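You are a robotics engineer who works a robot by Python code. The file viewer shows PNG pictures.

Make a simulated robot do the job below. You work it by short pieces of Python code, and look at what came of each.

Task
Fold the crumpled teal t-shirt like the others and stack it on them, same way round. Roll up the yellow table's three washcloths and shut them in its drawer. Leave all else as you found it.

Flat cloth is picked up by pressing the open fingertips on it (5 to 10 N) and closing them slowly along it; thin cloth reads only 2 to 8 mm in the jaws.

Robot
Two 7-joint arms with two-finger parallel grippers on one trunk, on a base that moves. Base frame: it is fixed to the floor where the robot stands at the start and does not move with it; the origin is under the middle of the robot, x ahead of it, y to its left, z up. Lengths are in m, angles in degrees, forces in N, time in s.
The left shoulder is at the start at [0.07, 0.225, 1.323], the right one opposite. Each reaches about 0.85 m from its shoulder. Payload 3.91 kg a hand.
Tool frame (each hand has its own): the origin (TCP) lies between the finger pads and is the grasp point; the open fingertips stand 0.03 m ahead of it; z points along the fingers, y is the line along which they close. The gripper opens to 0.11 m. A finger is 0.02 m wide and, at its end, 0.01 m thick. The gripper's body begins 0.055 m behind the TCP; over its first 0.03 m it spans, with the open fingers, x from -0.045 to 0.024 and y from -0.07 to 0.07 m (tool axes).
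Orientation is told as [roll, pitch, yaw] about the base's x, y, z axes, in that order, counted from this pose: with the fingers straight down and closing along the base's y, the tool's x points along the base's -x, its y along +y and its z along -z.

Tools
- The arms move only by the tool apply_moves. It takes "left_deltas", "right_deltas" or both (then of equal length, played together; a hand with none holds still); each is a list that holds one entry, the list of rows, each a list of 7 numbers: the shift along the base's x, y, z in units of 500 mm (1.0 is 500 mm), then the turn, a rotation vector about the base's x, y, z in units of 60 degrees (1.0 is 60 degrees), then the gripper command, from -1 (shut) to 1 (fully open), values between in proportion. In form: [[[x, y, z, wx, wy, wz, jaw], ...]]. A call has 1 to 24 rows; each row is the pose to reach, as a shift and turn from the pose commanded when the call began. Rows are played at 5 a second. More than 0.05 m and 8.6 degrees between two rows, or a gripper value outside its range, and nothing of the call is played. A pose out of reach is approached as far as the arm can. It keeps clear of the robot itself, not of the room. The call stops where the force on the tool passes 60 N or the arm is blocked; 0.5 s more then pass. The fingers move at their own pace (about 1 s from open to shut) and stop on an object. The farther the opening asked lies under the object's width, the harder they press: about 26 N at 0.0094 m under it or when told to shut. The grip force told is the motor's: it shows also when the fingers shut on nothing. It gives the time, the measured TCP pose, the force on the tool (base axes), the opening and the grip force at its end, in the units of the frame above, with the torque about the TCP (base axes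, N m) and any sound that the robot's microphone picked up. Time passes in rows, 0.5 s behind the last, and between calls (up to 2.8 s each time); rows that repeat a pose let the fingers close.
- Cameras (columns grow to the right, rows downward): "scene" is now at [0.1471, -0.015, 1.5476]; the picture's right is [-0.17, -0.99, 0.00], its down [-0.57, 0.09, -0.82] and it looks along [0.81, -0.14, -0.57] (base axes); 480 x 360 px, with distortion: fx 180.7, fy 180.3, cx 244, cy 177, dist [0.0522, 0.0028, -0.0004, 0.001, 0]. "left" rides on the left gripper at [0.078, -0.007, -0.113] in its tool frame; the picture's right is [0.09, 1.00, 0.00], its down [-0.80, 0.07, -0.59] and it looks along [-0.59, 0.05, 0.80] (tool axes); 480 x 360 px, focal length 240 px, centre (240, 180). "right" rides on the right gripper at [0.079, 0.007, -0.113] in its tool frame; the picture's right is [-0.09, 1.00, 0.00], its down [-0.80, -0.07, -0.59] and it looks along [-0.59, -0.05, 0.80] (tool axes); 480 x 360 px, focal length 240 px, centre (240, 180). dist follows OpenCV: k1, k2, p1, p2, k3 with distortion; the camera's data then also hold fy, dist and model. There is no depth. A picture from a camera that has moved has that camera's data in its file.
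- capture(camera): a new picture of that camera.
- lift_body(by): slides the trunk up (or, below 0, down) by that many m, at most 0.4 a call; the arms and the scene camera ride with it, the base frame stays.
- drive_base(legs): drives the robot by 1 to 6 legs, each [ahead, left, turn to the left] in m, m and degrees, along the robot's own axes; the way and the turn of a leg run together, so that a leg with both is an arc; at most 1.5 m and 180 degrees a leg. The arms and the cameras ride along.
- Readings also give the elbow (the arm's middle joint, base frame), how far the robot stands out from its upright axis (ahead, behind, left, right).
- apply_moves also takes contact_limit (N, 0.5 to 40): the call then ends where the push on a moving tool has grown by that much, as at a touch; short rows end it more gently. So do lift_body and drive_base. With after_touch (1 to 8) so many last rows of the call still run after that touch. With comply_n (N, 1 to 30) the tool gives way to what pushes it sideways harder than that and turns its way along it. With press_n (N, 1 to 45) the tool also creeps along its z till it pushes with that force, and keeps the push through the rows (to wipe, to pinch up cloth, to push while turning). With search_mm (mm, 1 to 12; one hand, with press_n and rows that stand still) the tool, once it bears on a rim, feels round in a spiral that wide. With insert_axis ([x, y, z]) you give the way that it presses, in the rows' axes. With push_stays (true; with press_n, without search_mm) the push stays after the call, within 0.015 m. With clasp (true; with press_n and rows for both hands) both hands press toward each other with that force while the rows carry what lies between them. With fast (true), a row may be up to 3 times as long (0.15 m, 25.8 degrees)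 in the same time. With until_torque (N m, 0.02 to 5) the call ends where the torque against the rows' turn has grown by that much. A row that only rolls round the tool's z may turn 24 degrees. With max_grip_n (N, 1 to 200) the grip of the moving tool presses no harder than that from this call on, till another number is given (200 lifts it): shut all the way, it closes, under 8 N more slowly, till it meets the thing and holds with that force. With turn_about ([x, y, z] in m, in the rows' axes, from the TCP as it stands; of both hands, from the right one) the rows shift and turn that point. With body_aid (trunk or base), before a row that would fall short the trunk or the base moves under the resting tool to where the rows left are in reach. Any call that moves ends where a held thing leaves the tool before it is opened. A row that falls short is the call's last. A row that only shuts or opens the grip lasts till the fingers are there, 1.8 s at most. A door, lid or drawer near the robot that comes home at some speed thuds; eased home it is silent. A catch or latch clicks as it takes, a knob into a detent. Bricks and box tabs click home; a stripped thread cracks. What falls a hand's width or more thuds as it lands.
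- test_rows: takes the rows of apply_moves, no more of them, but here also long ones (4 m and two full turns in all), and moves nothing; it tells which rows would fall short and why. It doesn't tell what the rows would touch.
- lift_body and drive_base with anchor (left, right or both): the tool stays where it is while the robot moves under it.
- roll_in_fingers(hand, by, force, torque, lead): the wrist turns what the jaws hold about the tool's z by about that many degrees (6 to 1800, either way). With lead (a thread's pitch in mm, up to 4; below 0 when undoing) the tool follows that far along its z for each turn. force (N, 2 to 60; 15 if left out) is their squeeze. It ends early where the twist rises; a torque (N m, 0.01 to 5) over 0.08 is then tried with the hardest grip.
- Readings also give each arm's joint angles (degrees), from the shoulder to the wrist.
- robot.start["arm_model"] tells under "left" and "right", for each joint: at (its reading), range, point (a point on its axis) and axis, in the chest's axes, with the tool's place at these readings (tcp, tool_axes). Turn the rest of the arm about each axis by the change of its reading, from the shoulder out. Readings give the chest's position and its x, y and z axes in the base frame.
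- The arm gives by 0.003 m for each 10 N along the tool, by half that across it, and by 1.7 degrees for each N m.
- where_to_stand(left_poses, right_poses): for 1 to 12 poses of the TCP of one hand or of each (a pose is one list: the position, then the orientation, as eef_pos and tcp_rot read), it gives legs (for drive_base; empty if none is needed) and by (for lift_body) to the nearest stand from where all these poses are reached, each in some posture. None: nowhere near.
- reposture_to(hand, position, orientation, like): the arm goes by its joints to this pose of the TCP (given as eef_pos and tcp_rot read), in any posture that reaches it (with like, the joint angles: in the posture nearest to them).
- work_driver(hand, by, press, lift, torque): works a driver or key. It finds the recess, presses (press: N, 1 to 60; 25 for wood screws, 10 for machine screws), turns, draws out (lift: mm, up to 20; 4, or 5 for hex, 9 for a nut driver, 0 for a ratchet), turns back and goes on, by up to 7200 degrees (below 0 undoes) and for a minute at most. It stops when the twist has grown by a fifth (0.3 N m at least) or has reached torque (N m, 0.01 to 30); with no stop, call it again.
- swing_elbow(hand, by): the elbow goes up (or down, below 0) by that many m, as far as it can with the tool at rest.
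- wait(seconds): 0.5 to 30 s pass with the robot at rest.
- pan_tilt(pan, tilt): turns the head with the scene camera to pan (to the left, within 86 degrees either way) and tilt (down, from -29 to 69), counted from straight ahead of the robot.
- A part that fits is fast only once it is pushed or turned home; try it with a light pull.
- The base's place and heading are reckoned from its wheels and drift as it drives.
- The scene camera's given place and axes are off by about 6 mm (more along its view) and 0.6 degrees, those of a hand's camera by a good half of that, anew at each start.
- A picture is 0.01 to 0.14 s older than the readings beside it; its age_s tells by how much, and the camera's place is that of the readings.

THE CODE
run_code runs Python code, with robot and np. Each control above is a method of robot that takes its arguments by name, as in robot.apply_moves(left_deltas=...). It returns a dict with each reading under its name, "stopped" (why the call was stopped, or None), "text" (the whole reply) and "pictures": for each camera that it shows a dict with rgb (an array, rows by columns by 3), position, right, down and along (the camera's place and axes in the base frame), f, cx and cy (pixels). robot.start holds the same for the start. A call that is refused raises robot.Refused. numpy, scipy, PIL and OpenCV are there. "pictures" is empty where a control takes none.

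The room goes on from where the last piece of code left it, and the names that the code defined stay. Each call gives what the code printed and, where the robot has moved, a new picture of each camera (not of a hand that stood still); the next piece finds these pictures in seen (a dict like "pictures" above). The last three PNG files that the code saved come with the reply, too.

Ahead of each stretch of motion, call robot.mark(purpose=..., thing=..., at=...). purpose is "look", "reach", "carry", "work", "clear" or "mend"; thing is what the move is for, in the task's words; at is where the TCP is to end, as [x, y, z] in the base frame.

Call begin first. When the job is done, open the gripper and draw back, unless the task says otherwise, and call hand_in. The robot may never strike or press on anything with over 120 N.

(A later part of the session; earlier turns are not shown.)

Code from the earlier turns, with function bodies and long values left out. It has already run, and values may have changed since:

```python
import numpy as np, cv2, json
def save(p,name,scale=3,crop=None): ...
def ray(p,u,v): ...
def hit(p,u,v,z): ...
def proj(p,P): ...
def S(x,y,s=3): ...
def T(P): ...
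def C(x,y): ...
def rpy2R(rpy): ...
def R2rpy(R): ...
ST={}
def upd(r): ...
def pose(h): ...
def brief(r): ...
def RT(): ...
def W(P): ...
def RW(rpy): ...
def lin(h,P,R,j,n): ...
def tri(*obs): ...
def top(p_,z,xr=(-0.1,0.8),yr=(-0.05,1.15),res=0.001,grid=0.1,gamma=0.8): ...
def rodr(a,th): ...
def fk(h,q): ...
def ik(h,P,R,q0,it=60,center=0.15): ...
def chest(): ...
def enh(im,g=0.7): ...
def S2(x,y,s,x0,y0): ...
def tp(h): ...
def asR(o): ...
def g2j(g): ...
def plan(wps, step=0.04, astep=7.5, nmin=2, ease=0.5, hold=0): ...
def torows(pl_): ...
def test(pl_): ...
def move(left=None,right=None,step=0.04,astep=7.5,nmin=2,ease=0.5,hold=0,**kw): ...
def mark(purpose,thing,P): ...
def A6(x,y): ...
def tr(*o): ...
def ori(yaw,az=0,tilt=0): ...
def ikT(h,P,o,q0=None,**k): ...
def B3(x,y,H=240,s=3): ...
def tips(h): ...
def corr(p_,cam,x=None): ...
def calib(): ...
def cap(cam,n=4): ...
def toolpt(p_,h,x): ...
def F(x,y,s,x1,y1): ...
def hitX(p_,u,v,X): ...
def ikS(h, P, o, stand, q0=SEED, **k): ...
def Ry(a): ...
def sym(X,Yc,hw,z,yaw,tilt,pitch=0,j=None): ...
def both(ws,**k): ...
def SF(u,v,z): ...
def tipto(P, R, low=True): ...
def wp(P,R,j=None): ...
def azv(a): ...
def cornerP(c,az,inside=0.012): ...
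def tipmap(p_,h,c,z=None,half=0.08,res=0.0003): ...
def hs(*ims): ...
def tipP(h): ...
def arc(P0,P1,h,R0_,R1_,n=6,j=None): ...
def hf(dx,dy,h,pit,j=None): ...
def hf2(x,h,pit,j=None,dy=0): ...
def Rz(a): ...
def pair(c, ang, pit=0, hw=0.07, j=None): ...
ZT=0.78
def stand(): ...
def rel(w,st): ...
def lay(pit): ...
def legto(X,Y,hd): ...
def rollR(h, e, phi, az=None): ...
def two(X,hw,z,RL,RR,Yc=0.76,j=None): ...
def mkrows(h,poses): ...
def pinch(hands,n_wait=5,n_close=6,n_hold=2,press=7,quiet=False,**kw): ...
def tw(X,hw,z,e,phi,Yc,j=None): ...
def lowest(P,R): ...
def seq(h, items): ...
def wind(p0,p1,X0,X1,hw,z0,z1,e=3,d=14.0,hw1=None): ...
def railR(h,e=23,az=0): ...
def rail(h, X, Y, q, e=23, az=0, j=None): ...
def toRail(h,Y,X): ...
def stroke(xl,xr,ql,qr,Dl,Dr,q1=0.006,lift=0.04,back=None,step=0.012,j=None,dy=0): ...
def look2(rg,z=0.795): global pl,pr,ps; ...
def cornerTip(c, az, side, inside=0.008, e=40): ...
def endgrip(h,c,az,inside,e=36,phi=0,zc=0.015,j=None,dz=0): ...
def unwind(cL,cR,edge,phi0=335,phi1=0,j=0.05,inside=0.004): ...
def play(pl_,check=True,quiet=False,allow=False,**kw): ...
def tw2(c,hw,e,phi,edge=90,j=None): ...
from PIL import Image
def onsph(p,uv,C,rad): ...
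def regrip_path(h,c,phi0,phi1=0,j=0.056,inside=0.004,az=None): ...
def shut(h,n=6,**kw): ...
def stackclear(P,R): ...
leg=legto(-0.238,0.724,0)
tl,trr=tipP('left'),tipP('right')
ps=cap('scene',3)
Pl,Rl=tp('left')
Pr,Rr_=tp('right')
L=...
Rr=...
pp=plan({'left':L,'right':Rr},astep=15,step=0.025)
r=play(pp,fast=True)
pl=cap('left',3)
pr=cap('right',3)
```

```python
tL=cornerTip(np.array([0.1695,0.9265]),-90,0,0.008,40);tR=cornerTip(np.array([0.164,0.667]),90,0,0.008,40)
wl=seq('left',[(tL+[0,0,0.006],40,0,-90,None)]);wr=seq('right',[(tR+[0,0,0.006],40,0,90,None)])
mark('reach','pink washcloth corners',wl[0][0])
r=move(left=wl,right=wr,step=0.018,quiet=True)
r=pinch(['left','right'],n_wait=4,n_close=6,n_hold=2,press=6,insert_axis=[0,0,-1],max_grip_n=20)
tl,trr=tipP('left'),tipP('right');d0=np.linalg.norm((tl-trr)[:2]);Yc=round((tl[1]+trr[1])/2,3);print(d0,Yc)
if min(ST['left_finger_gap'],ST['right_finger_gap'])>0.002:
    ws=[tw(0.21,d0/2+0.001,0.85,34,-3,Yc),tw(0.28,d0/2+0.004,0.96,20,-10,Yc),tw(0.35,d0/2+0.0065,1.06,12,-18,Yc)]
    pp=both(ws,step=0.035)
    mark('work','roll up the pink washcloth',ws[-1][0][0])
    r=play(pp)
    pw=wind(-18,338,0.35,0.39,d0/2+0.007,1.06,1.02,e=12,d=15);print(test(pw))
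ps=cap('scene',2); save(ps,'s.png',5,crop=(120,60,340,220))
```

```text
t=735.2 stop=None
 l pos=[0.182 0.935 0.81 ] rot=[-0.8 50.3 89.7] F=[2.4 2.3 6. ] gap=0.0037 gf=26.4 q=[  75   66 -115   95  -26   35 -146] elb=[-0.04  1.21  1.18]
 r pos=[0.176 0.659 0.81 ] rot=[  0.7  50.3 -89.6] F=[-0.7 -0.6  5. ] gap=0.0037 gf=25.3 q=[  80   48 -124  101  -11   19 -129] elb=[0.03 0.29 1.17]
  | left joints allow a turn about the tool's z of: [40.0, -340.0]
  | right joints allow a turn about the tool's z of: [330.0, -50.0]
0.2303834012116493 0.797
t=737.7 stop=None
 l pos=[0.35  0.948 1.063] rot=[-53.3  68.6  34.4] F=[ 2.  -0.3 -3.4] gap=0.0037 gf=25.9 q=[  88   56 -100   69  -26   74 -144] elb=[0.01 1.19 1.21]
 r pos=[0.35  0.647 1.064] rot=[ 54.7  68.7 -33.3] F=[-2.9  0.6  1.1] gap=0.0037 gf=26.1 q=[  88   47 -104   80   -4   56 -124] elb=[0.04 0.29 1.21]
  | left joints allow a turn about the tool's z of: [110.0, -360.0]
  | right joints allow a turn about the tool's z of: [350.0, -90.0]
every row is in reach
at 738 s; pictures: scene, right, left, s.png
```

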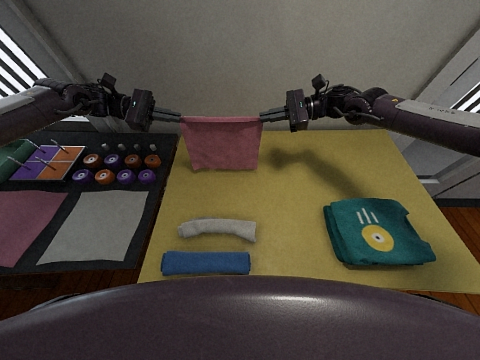

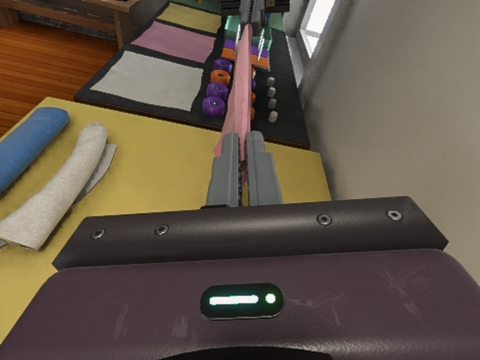

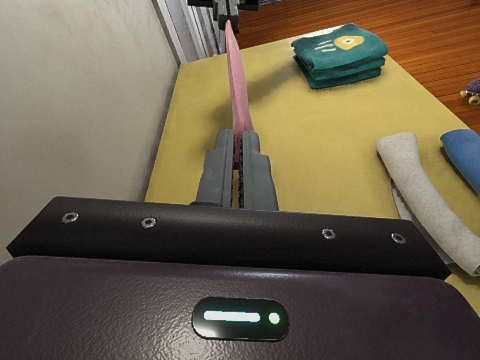

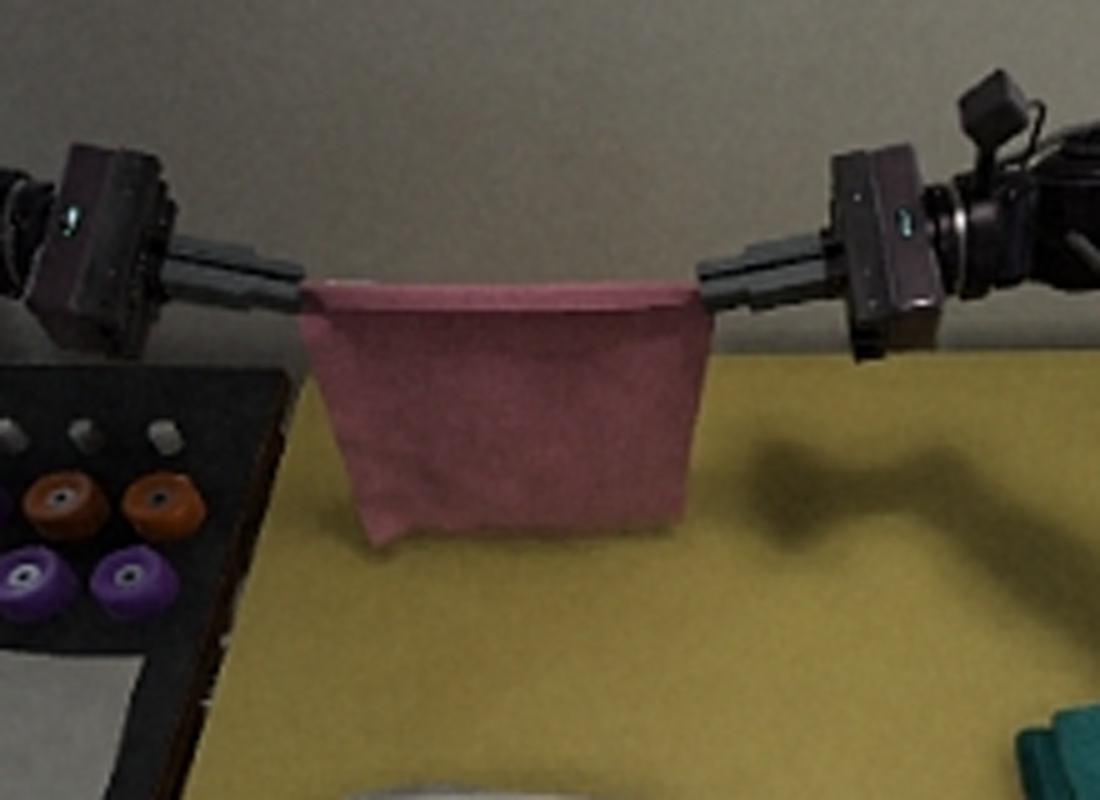

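```python
pw=wind(-18,338,0.35,0.385,d0/2+0.0088,1.06,1.02,e=12,d=15,hw1=d0/2+0.0095)
mark('work','roll up the pink washcloth',pw['left'][-1][0])
r=play(pw,fast=True)
ps=cap('scene',2); pl=cap('left',2); pr=cap('right',2)
save(ps,'s.png',5,crop=(120,80,340,210))
Image.fromarray(np.concatenate([pl['rgb'][0:220,120:360],pr['rgb'][0:220,120:360]],1)).resize((1440,660),Image.BICUBIC).save('h.png')
```

```text
t=743.7 stop=None
 l pos=[0.386 0.951 1.026] rot=[-61.1  65.4  26.8] F=[ 2.6 -2.3 -1.3] gap=0.0034 gf=25.6 q=[  85   29 -107   26  -72   94  163] elb=[0.1  1.08 1.2 ]
 r pos=[0.387 0.643 1.025] rot=[ 60.7  65.1 -26.8] F=[-0.9  3.2  2. ] gap=0.0031 gf=26.3 q=[ 68  25 -51  41 -80  42 168] elb=[0.09 0.39 1.13]
  | left joints allow a turn about the tool's z of: [360.0, 0.0]
  | right joints allow a turn about the tool's z of: [0.0, -360.0]
at 745 s; pictures: scene, right, left, s.png, h.png
```

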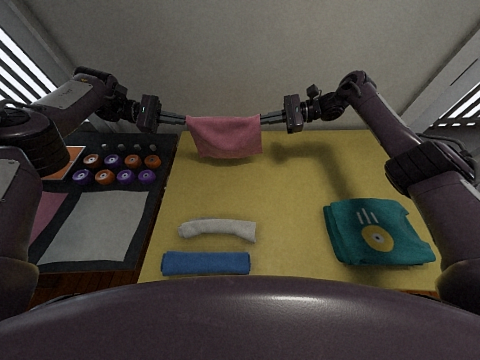

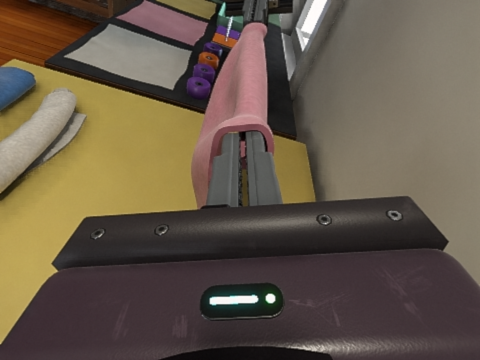

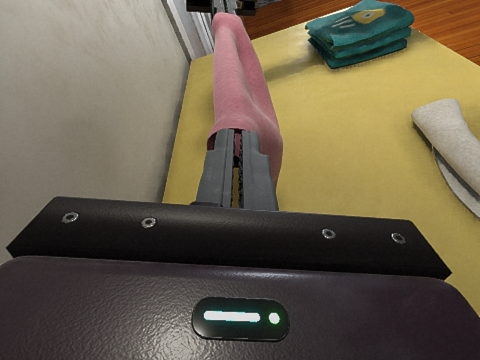

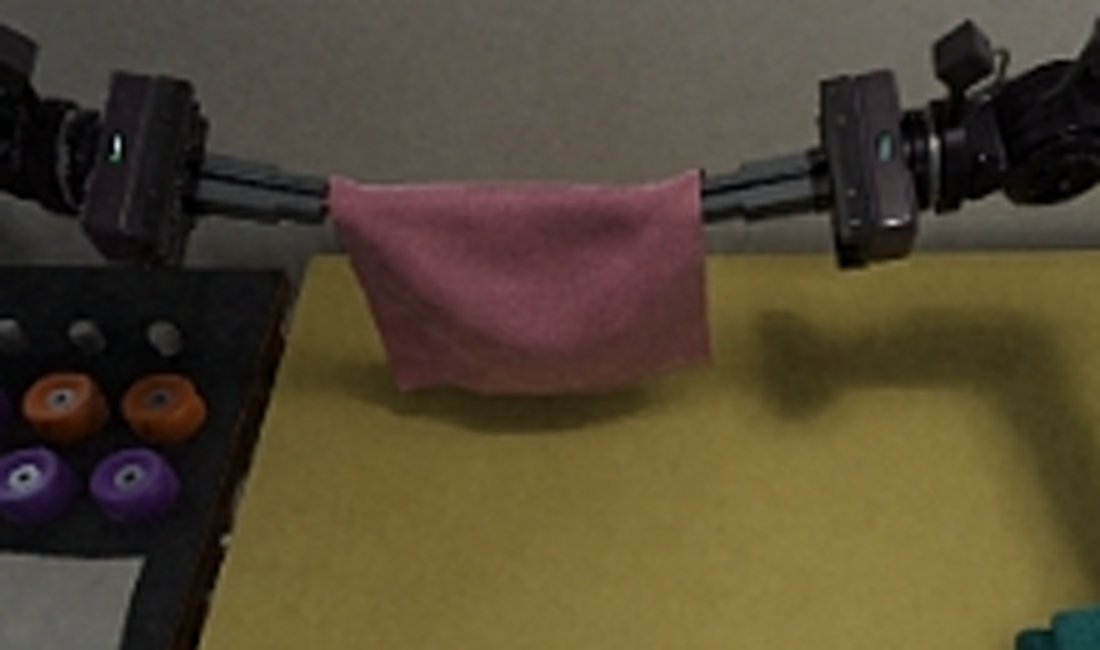

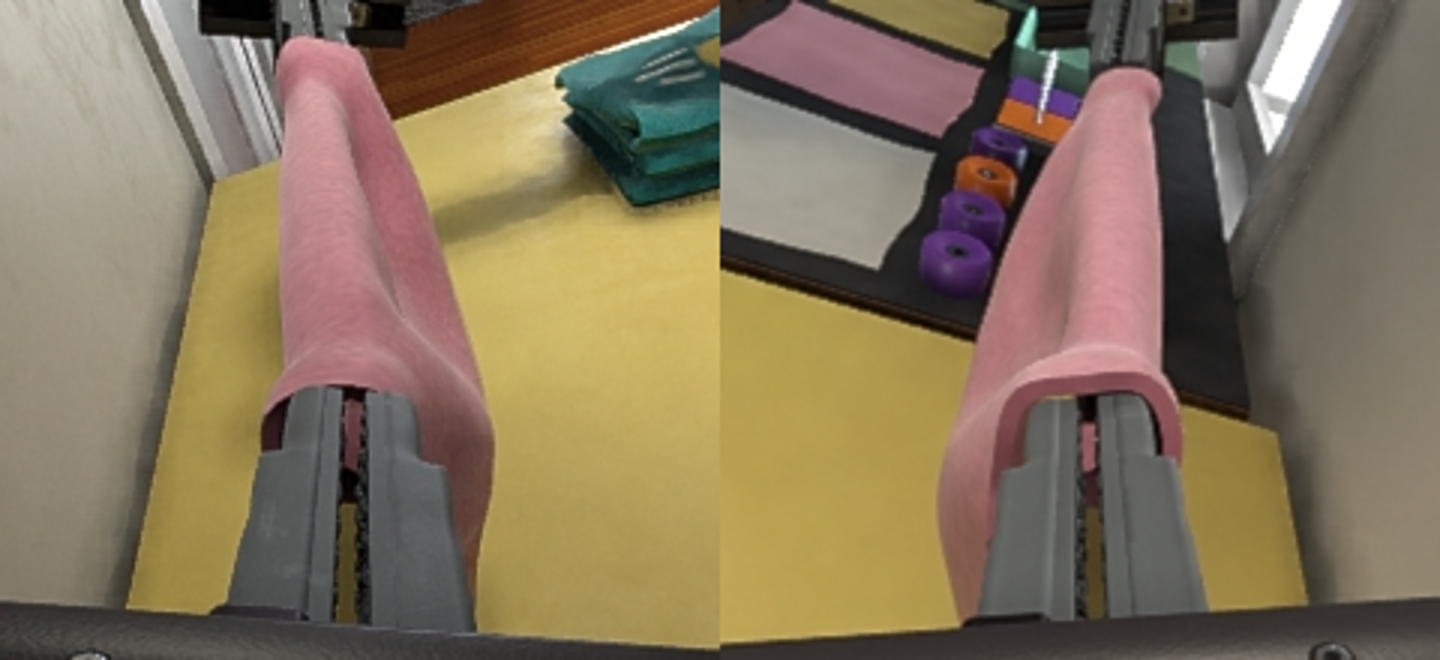

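```python
hw=d0/2+0.0095
ws=[tw(0.385,hw,0.968,13,339,Yc),tw(0.335,hw,0.922,16,340,Yc),tw(0.265,hw,0.85,23,342,Yc),tw(0.197,hw-0.001,0.80,29,343,Yc)]
pp=both(ws,step=0.03)
print(len(pp['left']),test(pp),[round(min(lowest(x[0],x[1]) for x in pp[h]),3) for h in pp],min(stackclear(x[0],x[1]) for x in pp['right']))
mark('work','roll up the pink washcloth',pp['left'][-1][0])
r=play(pp)
ps=cap('scene',2); pl=cap('left',2); pr=cap('right',2)
save(ps,'s.png',5,crop=(120,140,340,270))
Image.fromarray(np.concatenate([pl['rgb'][0:220,120:360],pr['rgb'][0:220,120:360]],1)).resize((1440,660),Image.BICUBIC).save('h.png')
```

```text
11 every row is in reach [np.float64(0.006), np.float64(0.006)] 0.022
t=749.0 stop=None
 l pos=[0.195 0.946 0.815] rot=[-27.9  57.   57.7] F=[ 1.8 -2.8  0.1] gap=0.0034 gf=26.0 q=[ 28  56 -45  77 -66  35 167] elb=[-0.08  1.19  1.07]
 r pos=[0.194 0.647 0.815] rot=[ 27.6  57.  -58.1] F=[-0.9  4.3  0.5] gap=0.0034 gf=26.2 q=[ 18  34 -28  85 -71   8 173] elb=[-0.08  0.34  0.99]
  | left joints allow a turn about the tool's z of: [360.0, -10.0]
  | right joints allow a turn about the tool's z of: [0.0, -360.0]
at 749 s; pictures: scene, right, left, s.png, h.png
```

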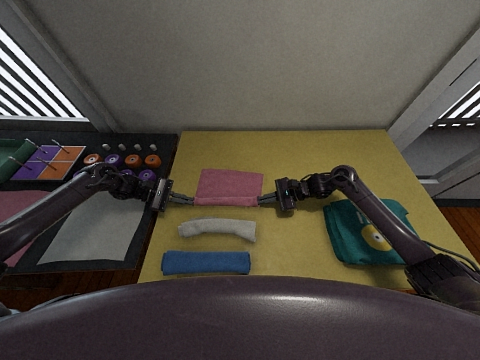

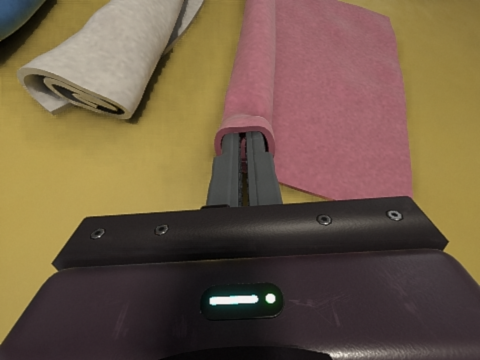

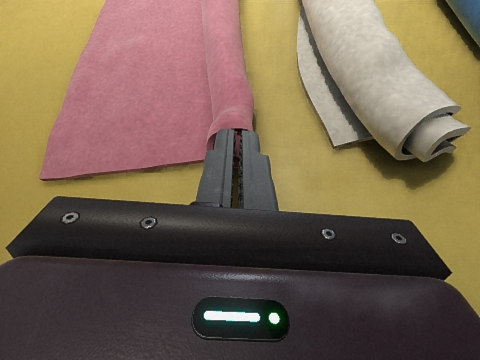

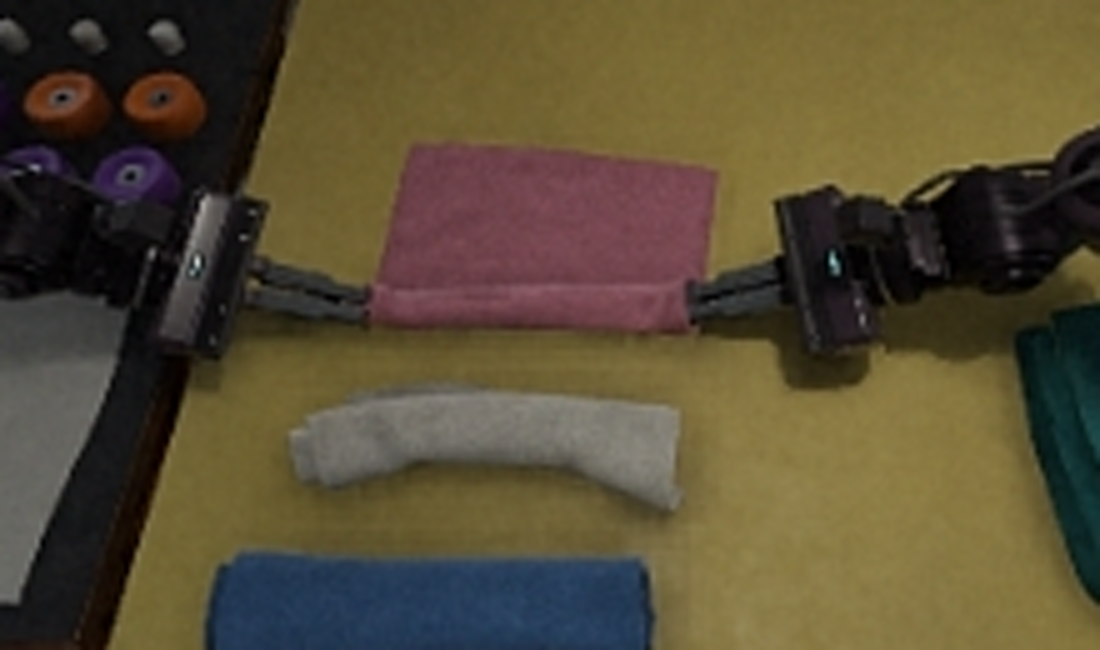

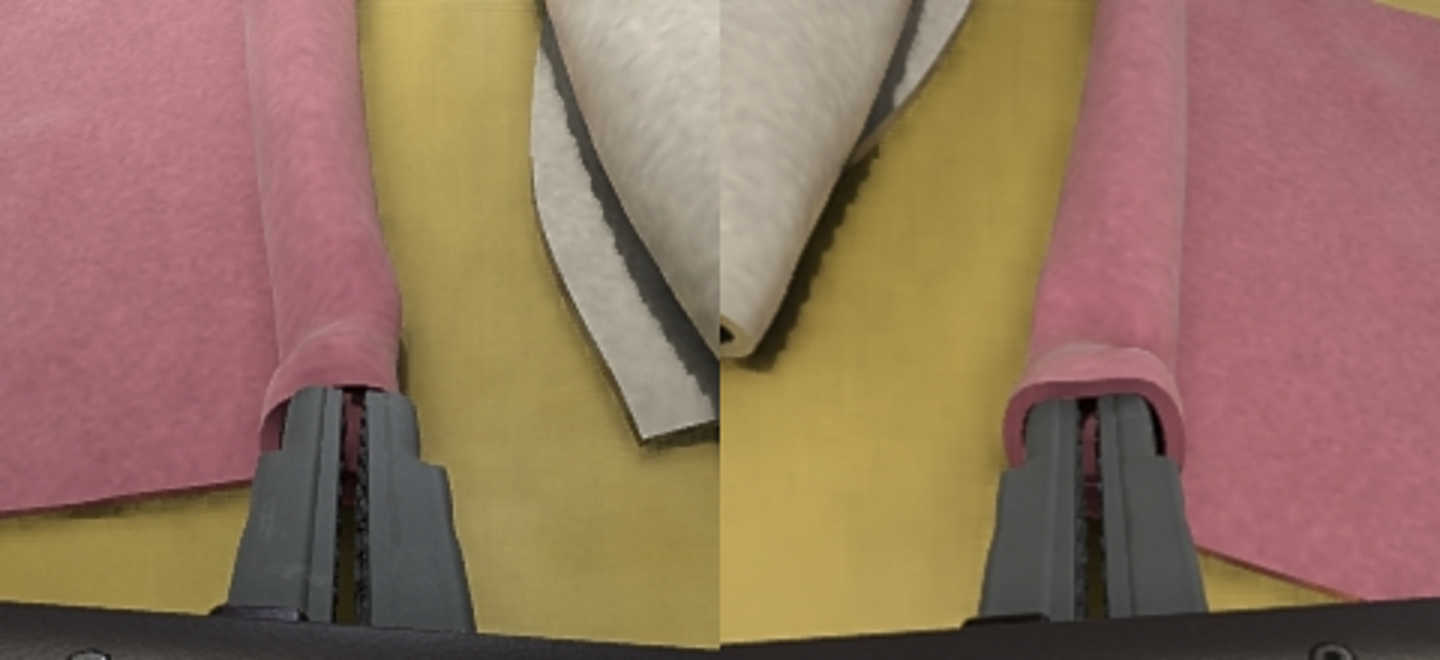

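```python
def regrip_full(h,c,X0,Y0,phi0,phi1=-3,j=0.056,inside=0.004,j0=0.019):
    az=-90 if h=='left' else 90;c0=np.array([X0,Y0])
    ws=[endgrip(h,c0,az,-0.014,32,phi0-1,zc=0.023,j=g2j(j0)),endgrip(h,c0,az,-0.034,36,phi0-6,zc=0.031),endgrip(h,c,az,-0.035,45,phi0-50,dz=0.055,j=g2j(0.025)),endgrip(h,c,az,-0.03,48,(phi0-45)*0.65+phi1*0.35,dz=0.07),endgrip(h,c,az,-0.022,48,(phi0-45)*0.3+phi1*0.7,dz=0.065,j=g2j(0.04)),endgrip(h,c,az,inside-0.01,36,phi1,dz=0.028,j=g2j(j))]
    return plan({h:ws},astep=17,step=0.016)
t=tipP('right')
pp=regrip_full('right',np.array([0.20,0.668]),t[0],t[1],343)
print(len(pp['right']),test(pp),round(min(lowest(x[0],x[1]) for x in pp['right']),3),min(stackclear(x[0],x[1]) for x in pp['right']))
P,R=tp('right')
mark('clear','pink washcloth roll end',P+[0,-0.03,0.01])
r=play({'right':[(P,R,g2j(0.019))]*4},quiet=True)
mark('reach','pink washcloth roll end',pp['right'][-1][0])
r=play(pp,fast=True)
pr=cap('right',2)
Image.fromarray(tipmap(pr,'right',(0.2,0.68),z=ZT+0.015,half=0.07,res=0.0002)).save('t.png')
```

```text
25 every row is in reach 0.01 0.026
t=756.3 stop=None
 l pos=[0.195 0.948 0.815] rot=[-28.4  56.5  57.3] F=[-0.4  0.6 -1. ] gap=0.0034 gf=26.1 q=[ 28  56 -45  78 -66  34 167] elb=[-0.08  1.19  1.07]
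 r pos=[0.2   0.638 0.841] rot=[  3.5  53.6 -85.6] F=[-1.1  1.2  2.3] gap=0.0547 gf=0.1 q=[  52   55  -80   97  -40   21 -147] elb=[-0.02  0.27  1.11]
  | right joints allow a turn about the tool's z of: [340.0, -30.0]
at 756 s; pictures: scene, right, t.png
```

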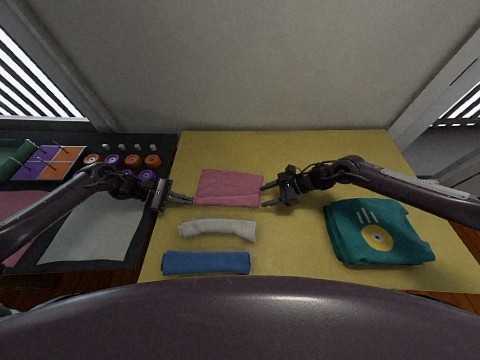

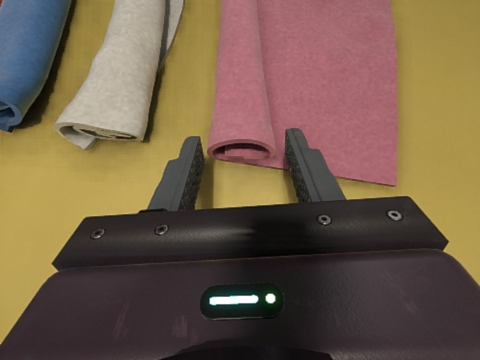

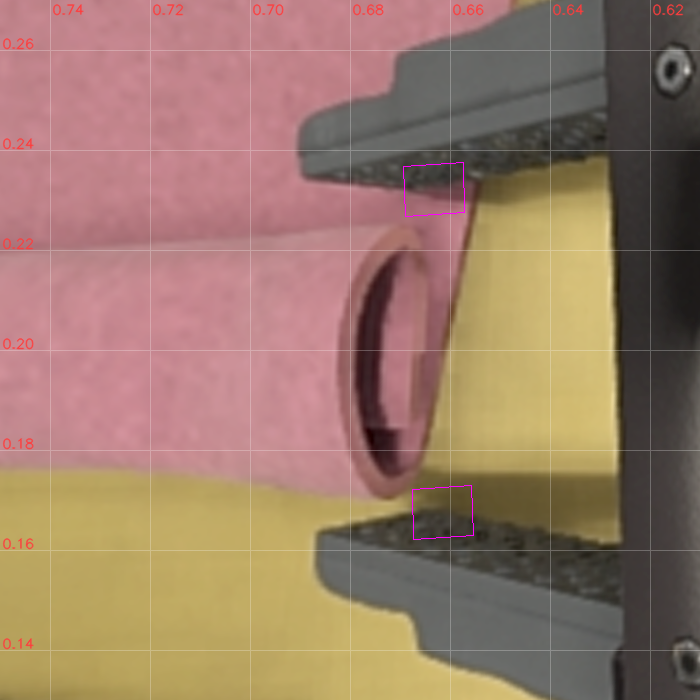

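```python
cR=np.array([0.198,0.671])
a=endgrip('right',cR,90,0.016,36,-3,zc=0.019,j=g2j(0.061))
mark('reach','pink washcloth roll end',a[0])
pp=plan({'right':[a]},step=0.012);pp['right']=[(x[0],x[1],g2j(0.061)) for x in pp['right']]
r=play(pp,quiet=True)
r=shut('right',7)
t=tipP('left')
pp=regrip_full('left',np.array([0.20,0.928]),t[0],t[1],343,j=0.056)
print(len(pp['left']),test(pp),round(min(lowest(x[0],x[1]) for x in pp['left']),3))
P,R=tp('left')
mark('clear','pink washcloth roll end',P+[0,0.03,0.01])
r=play({'left':[(P,R,g2j(0.019))]*4},quiet=True)
mark('reach','pink washcloth roll end',pp['left'][-1][0])
r=play(pp,fast=True)
pl=cap('left',2)
Image.fromarray(tipmap(pl,'left',(0.2,0.92),z=ZT+0.015,half=0.07,res=0.0002)).save('t.png')
```

```text
t=760.8 stop=None
 l pos=[0.195 0.948 0.815] rot=[-28.4  56.5  57.3] F=[-0.5  0.5 -1. ] gap=0.0034 gf=26.5 q=[ 28  56 -45  78 -66  34 167] elb=[-0.08  1.19  1.07]
 r pos=[0.198 0.663 0.818] rot=[  4.2  54.1 -84.8] F=[-0.5 -0.7  3.5] gap=0.0082 gf=18.7 q=[  50   50  -81   94  -37   19 -148] elb=[-0.01  0.28  1.09]
  | right joints allow a turn about the tool's z of: [340.0, -30.0]
25 every row is in reach 0.01
t=768.4 stop=None
 l pos=[0.2   0.959 0.841] rot=[-3.4 54.  85.5] F=[ 1.1  1.6 -1. ] gap=0.0547 gf=0.0 q=[  55   68  -82   89  -46   39 -160] elb=[-0.06  1.22  1.15]
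 r pos=[0.198 0.663 0.818] rot=[  4.3  54.1 -84.8] F=[-2.2 -0.5  4.6] gap=0.0082 gf=18.5 q=[  50   50  -81   95  -37   19 -148] elb=[-0.01  0.28  1.09]
  | left joints allow a turn about the tool's z of: [20.0, -350.0]
at 768 s; pictures: scene, right, left, t.png
```

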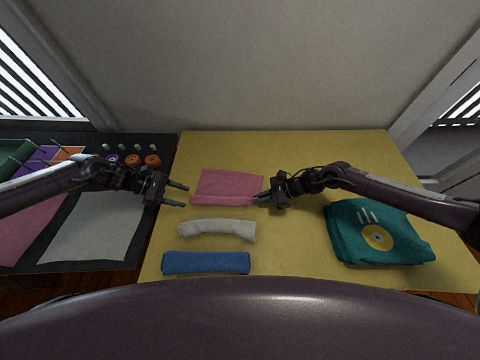

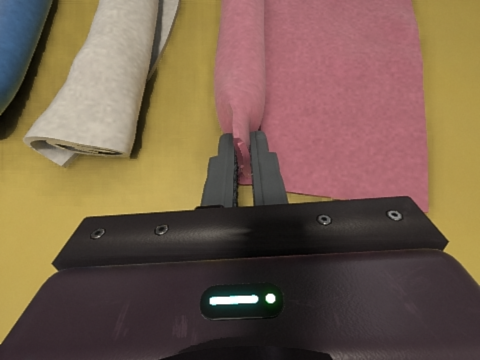

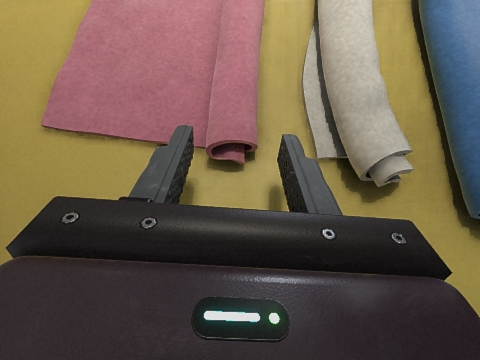

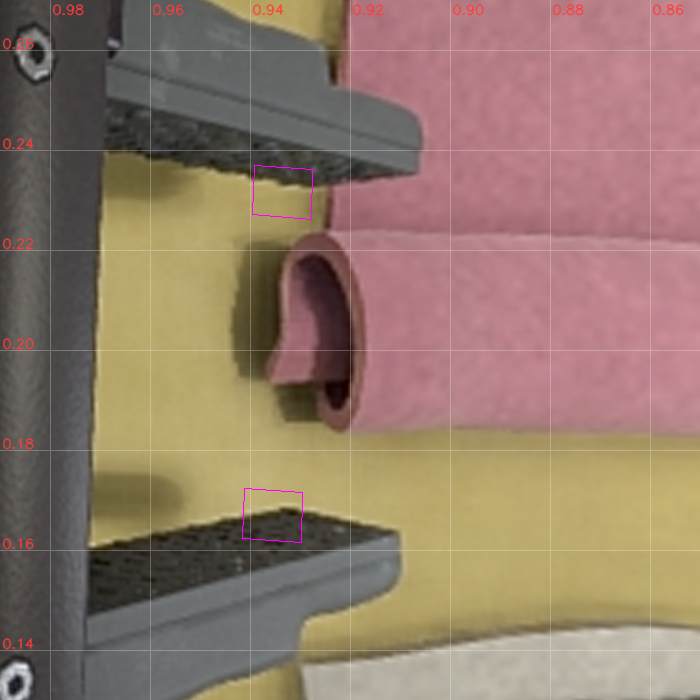

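```python
cL=np.array([0.203,0.926])
a=endgrip('left',cL,-90,0.017,36,-3,zc=0.018)
mark('reach','pink washcloth roll end',a[0])
r=play(plan({'left':[a]},step=0.012),quiet=True)
r=shut('left',6,quiet=True)
tl,trr=tipP('left'),tipP('right');h0=np.linalg.norm((tl-trr)[:2])/2;Yc=round((tl[1]+trr[1])/2,3);print(h0,Yc,ST['left_finger_gap'],ST['left_finger_force'])
ws=[tw(0.22,h0+0.001,0.84,30,-5,Yc),tw(0.27,h0+0.004,0.91,18,-11,Yc),tw(0.31,h0+0.006,0.975,12,-18,Yc)]
pp=both(ws,step=0.03)
mark('work','roll up the pink washcloth',ws[-1][0][0])
r=play(pp)
if min(ST['left_finger_gap'],ST['right_finger_gap'])>0.004:
    pw=wind(-18,270,0.31,0.35,h0+0.0065,0.975,0.905,e=13,d=15,hw1=h0+0.007)
    r=play(pw,fast=True)
ps=cap('scene',2); pl=cap('left',2); pr=cap('right',2)
save(ps,'s.png',5,crop=(120,110,340,240))
Image.fromarray(np.concatenate([pl['rgb'][0:220,60:420],pr['rgb'][0:220,60:420]],1)).resize((1620,495),Image.BICUBIC).save('h.png')
```

```text
0.11077383183180156 0.798 0.0095 18.4
t=774.8 stop=None
 l pos=[0.311 0.943 0.982] rot=[-56.7  68.5  31.5] F=[ 2.8 -4.1 -3.4] gap=0.0095 gf=17.8 q=[  73   58  -92   73  -29   70 -155] elb=[-0.01  1.19  1.17]
 r pos=[0.31  0.654 0.982] rot=[ 55.8  68.6 -32.2] F=[-0.7  5.9  0.5] gap=0.0075 gf=20.5 q=[  60   47  -72   80  -36   48 -154] elb=[0.02 0.29 1.12]
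  | left joints allow a turn about the tool's z of: [100.0, -360.0]
  | right joints allow a turn about the tool's z of: [350.0, -70.0]
t=779.7 stop=None
 l pos=[0.353 0.946 0.912] rot=[-77.1  -0.2   0.2] F=[ 1.  -3.8 -2.8] gap=0.0058 gf=22.8 q=[  73   26 -105   21  -70   92   86] elb=[0.09 1.06 1.13]
 r pos=[0.352 0.65  0.911] rot=[77.  -0.3  0.2] F=[-0.7  3.   2.4] gap=0.0051 gf=21.0 q=[ 57  26 -58  44 -70  45  97] elb=[0.06 0.38 1.08]
  | left joints allow a turn about the tool's z of: [360.0, -40.0]
  | right joints allow a turn about the tool's z of: [90.0, -360.0]
at 780 s; pictures: scene, right, left, s.png, h.png
```

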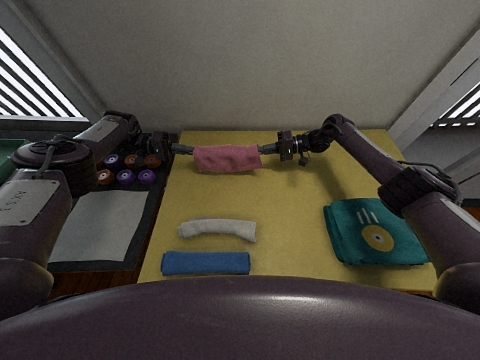

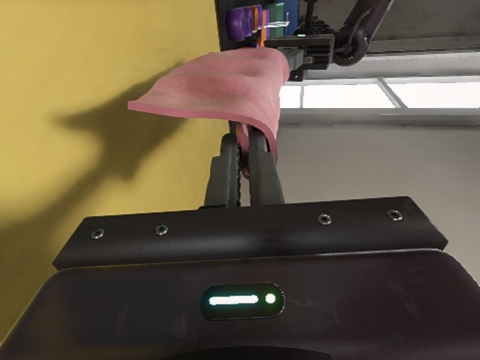

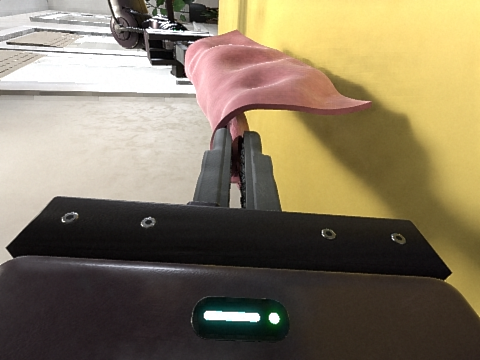

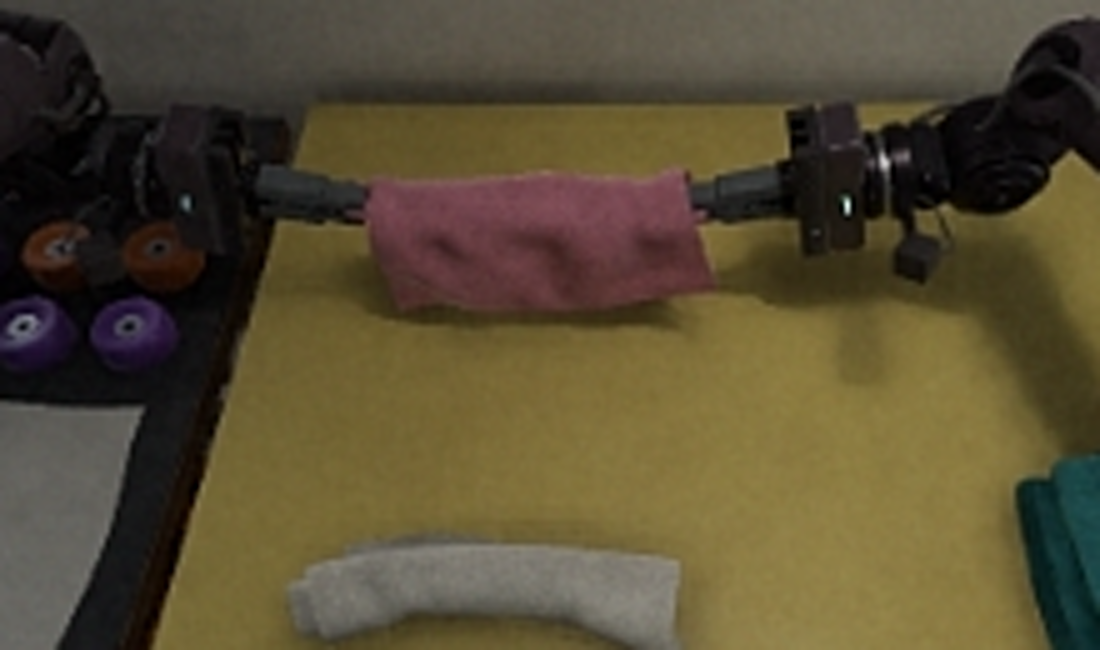

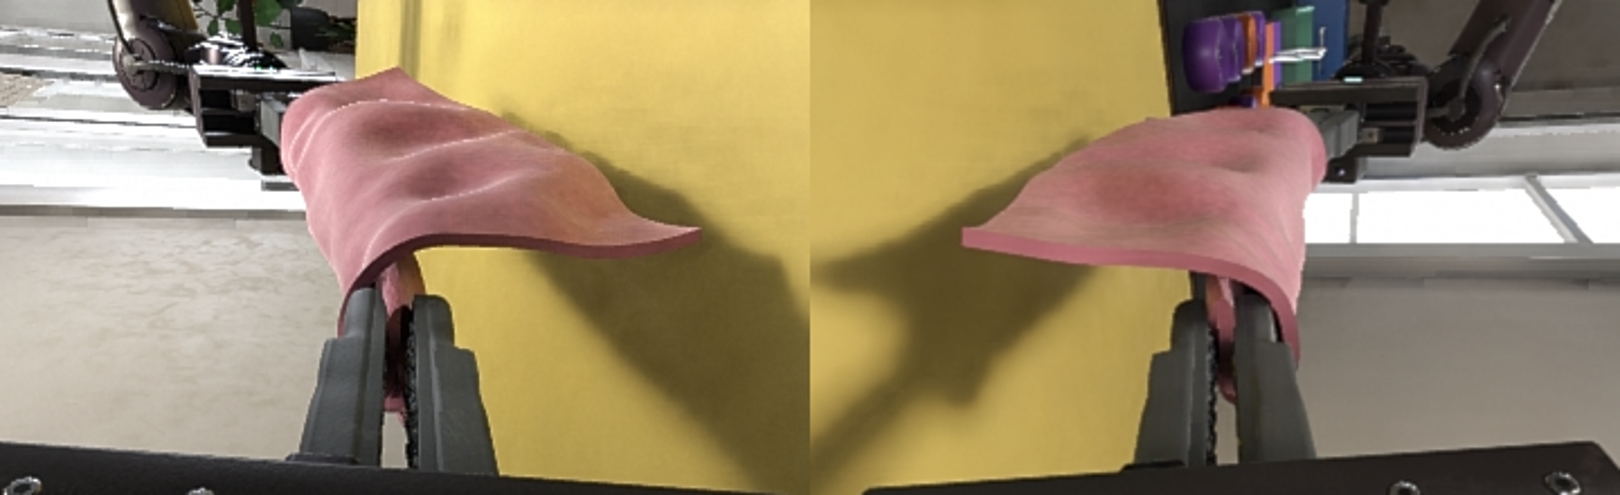

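```python
hw=h0+0.0065
ws=[tw(0.35,hw,0.877,17,268,Yc),tw(0.31,hw,0.859,21,266,Yc),tw(0.27,hw,0.843,24,266,Yc),tw(0.235,hw,0.83,28,268,Yc)]
pp=both(ws,step=0.022)
print(len(pp['left']),test(pp),[round(min(lowest(x[0],x[1]) for x in pp[h]),3) for h in pp],min(stackclear(x[0],x[1]) for x in pp['right']))
mark('carry','pink washcloth roll',pp['left'][-1][0])
r=play(pp)
ps=cap('scene',2); pl=cap('left',2); pr=cap('right',2)
save(ps,'s.png',5,crop=(120,140,340,260))
Image.fromarray(np.concatenate([pl['rgb'][0:220,60:420],pr['rgb'][0:220,60:420]],1)).resize((1620,495),Image.BICUBIC).save('h.png')
```

```text
8 every row is in reach [np.float64(0.027), np.float64(0.027)] 0.056
t=782.3 stop=None
 l pos=[0.233 0.942 0.842] rot=[-62.2  -1.6  -0.6] F=[ 2.9 -1.2 -1. ] gap=0.0054 gf=22.6 q=[ 38  54 -53  73 -67  38  95] elb=[-0.05  1.18  1.08]
 r pos=[0.233 0.654 0.843] rot=[62.1 -1.5  0.5] F=[-1.2  2.7  4.4] gap=0.0051 gf=20.8 q=[ 33  41 -47  83 -60  20 108] elb=[-0.04  0.31  1.03]
  | left joints allow a turn about the tool's z of: [320.0, -80.0]
  | right joints allow a turn about the tool's z of: [70.0, -330.0]
at 782 s; pictures: scene, right, left, s.png, h.png
```

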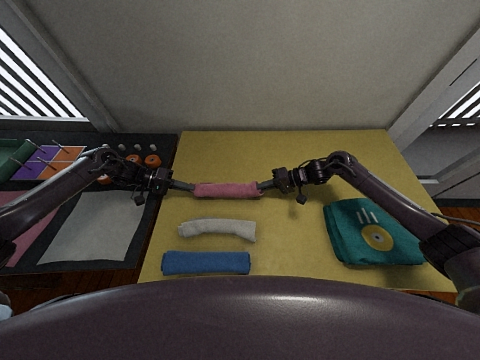

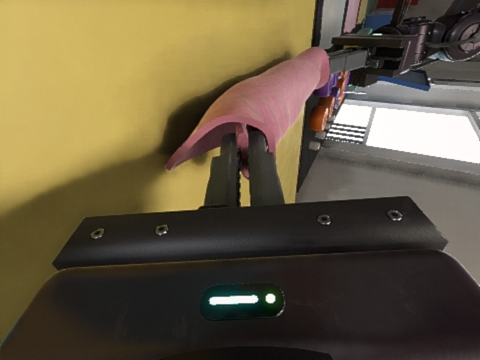

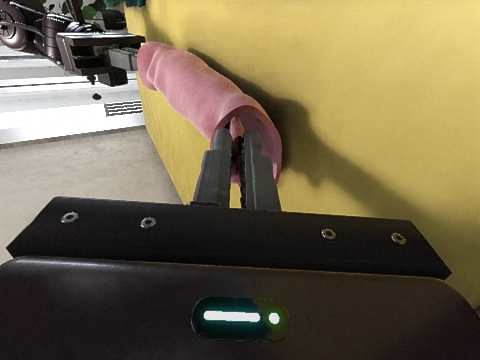

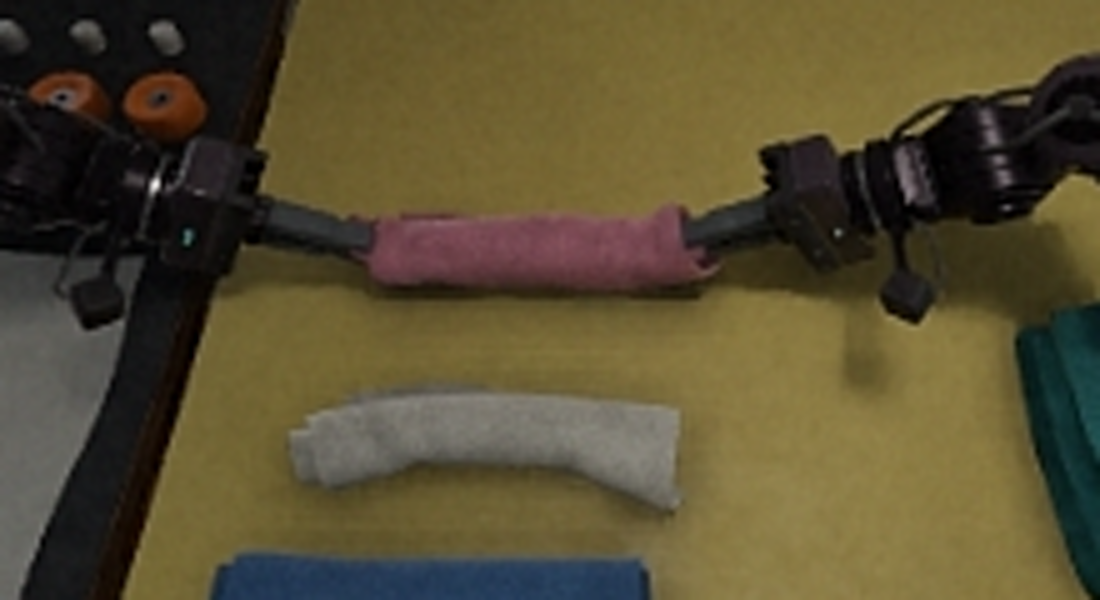

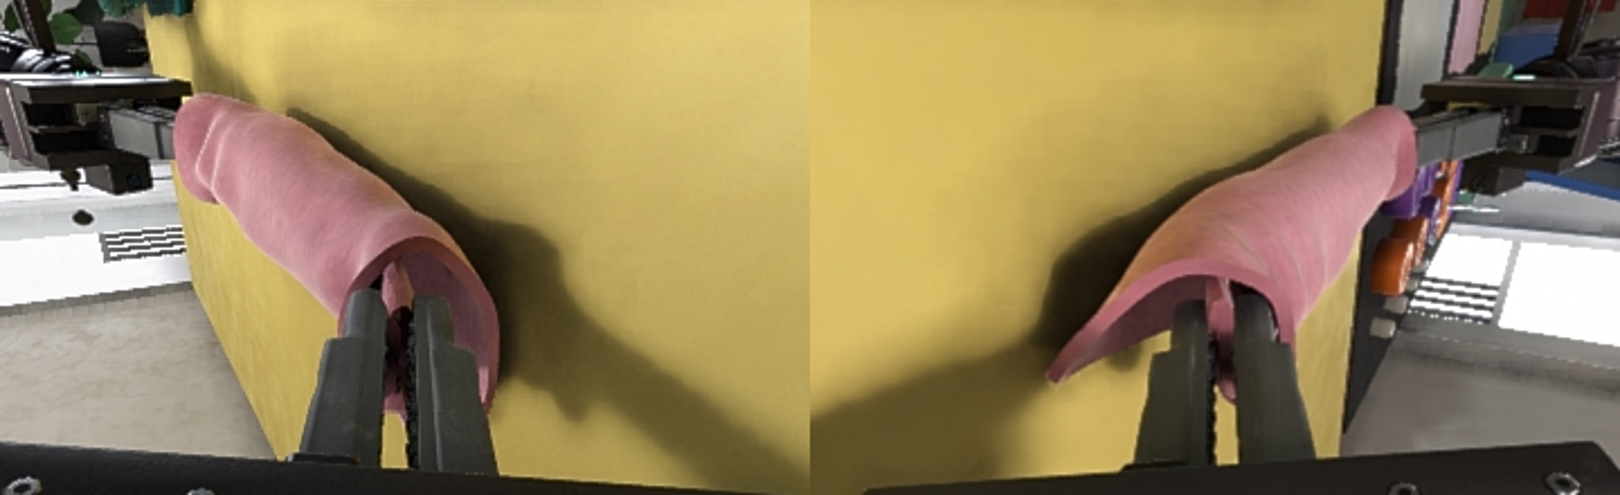

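```python
def twd(X,hw,z,e,pL,pR): return (tw(X,hw,z,e,pL,Yc)[0],tw(X,hw,z,e,pR,Yc)[1])
ws=[twd(0.213,hw,0.816,32,280,276),twd(0.198,hw-0.001,0.809,33,308,300),twd(0.192,hw-0.002,0.804,33,344,332)]
pp=both(ws,step=0.018)
print(len(pp['left']),test(pp),[round(min(lowest(x[0],x[1]) for x in pp[h]),3) for h in pp],min(stackclear(x[0],x[1]) for x in pp['right']))
mark('work','roll up the pink washcloth',pp['left'][-1][0])
r=play(pp)
ps=cap('scene',2); pl=cap('left',2); pr=cap('right',2)
save(ps,'s.png',5,crop=(120,150,340,280))
Image.fromarray(np.concatenate([pl['rgb'][0:220,120:360],pr['rgb'][0:220,120:360]],1)).resize((1440,660),Image.BICUBIC).save('h.png')
```

```text
12 every row is in reach [np.float64(0.006), np.float64(0.004)] 0.046
t=785.1 stop=None
 l pos=[0.192 0.938 0.821] rot=[-23.   54.2  62. ] F=[ 3.5 -2.2  1.1] gap=0.0054 gf=22.2 q=[ 23  54 -36  82 -71  26 170] elb=[-0.09  1.18  1.06]
 r pos=[0.193 0.658 0.821] rot=[ 36.3  47.7 -45. ] F=[-0.6  3.5  2.4] gap=0.0051 gf=21.0 q=[ 22  38 -36  90 -66   7 168] elb=[-0.07  0.32  1.  ]
  | left joints allow a turn about the tool's z of: [360.0, 0.0]
  | right joints allow a turn about the tool's z of: [10.0, -360.0]
at 786 s; pictures: scene, right, left, s.png, h.png
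```

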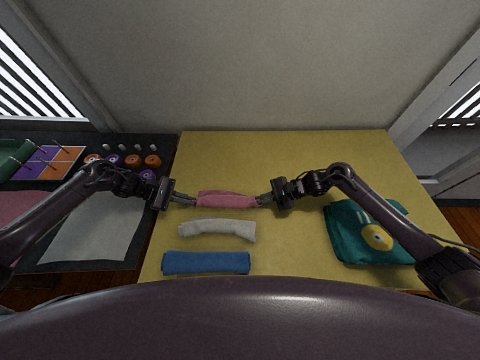

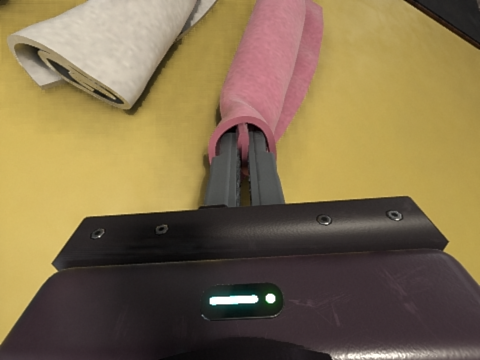

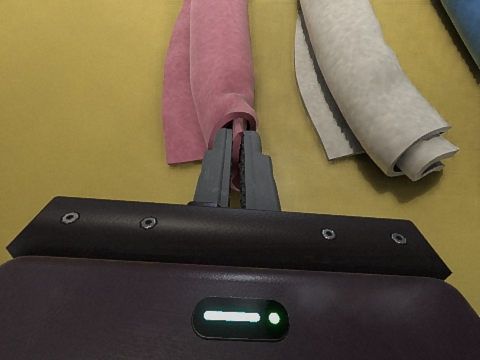

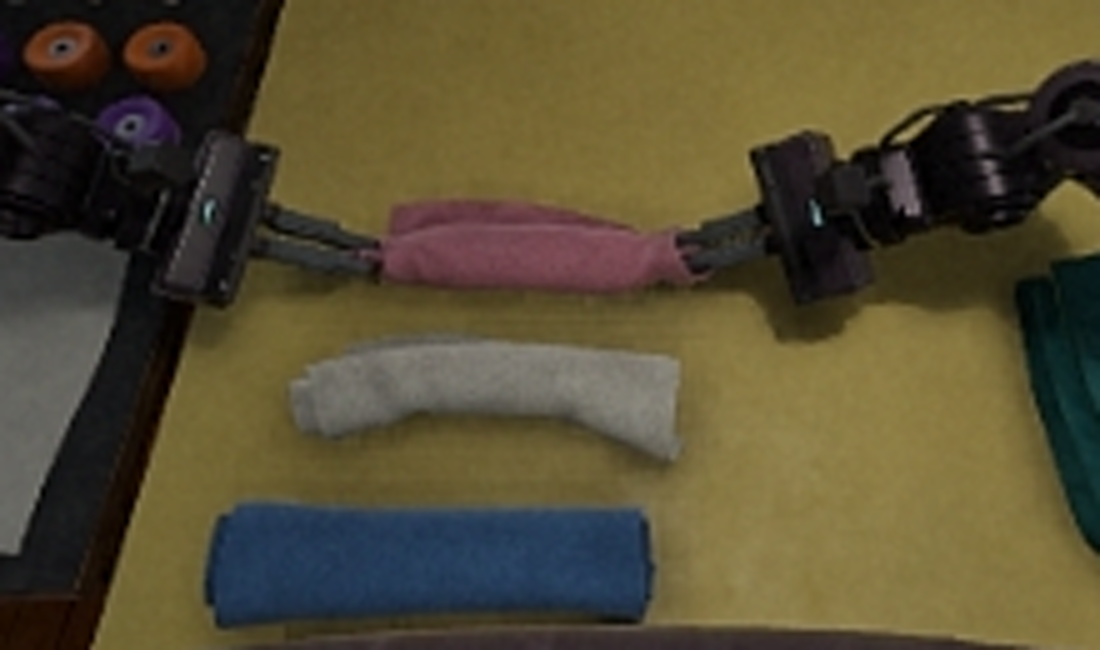

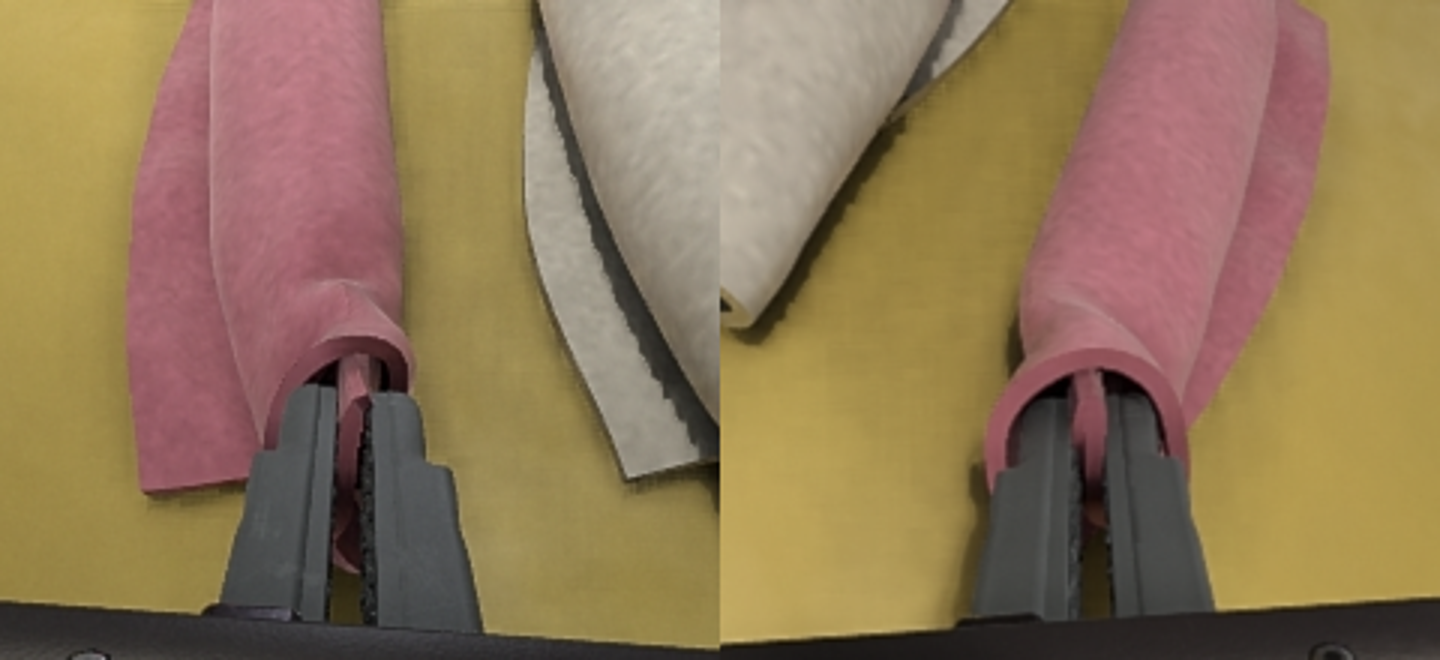

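```python
P,R=tp('right')
mark('clear','pink washcloth roll',P+[0,-0.045,0.012])
r=play({'right':[(P,R,g2j(0.017))]*4},quiet=True)
a=tw(0.192,hw+0.02,0.808,34,330,Yc)[1];b=tw(0.192,hw+0.05,0.816,37,326,Yc,j=g2j(0.02))[1]
pp=plan({'right':[a,b]},step=0.012);print(min(stackclear(x[0],x[1]) for x in pp['right']))
r=play(pp,quiet=True)
pr=cap('right',2);ps=cap('scene',2)
save(pr,'r0.png',4,crop=(120,0,360,220));save(ps,'s.png',5,crop=(120,150,340,280))
```

```text
0.041
at 789 s; pictures: scene, right, r0.png, s.png
```

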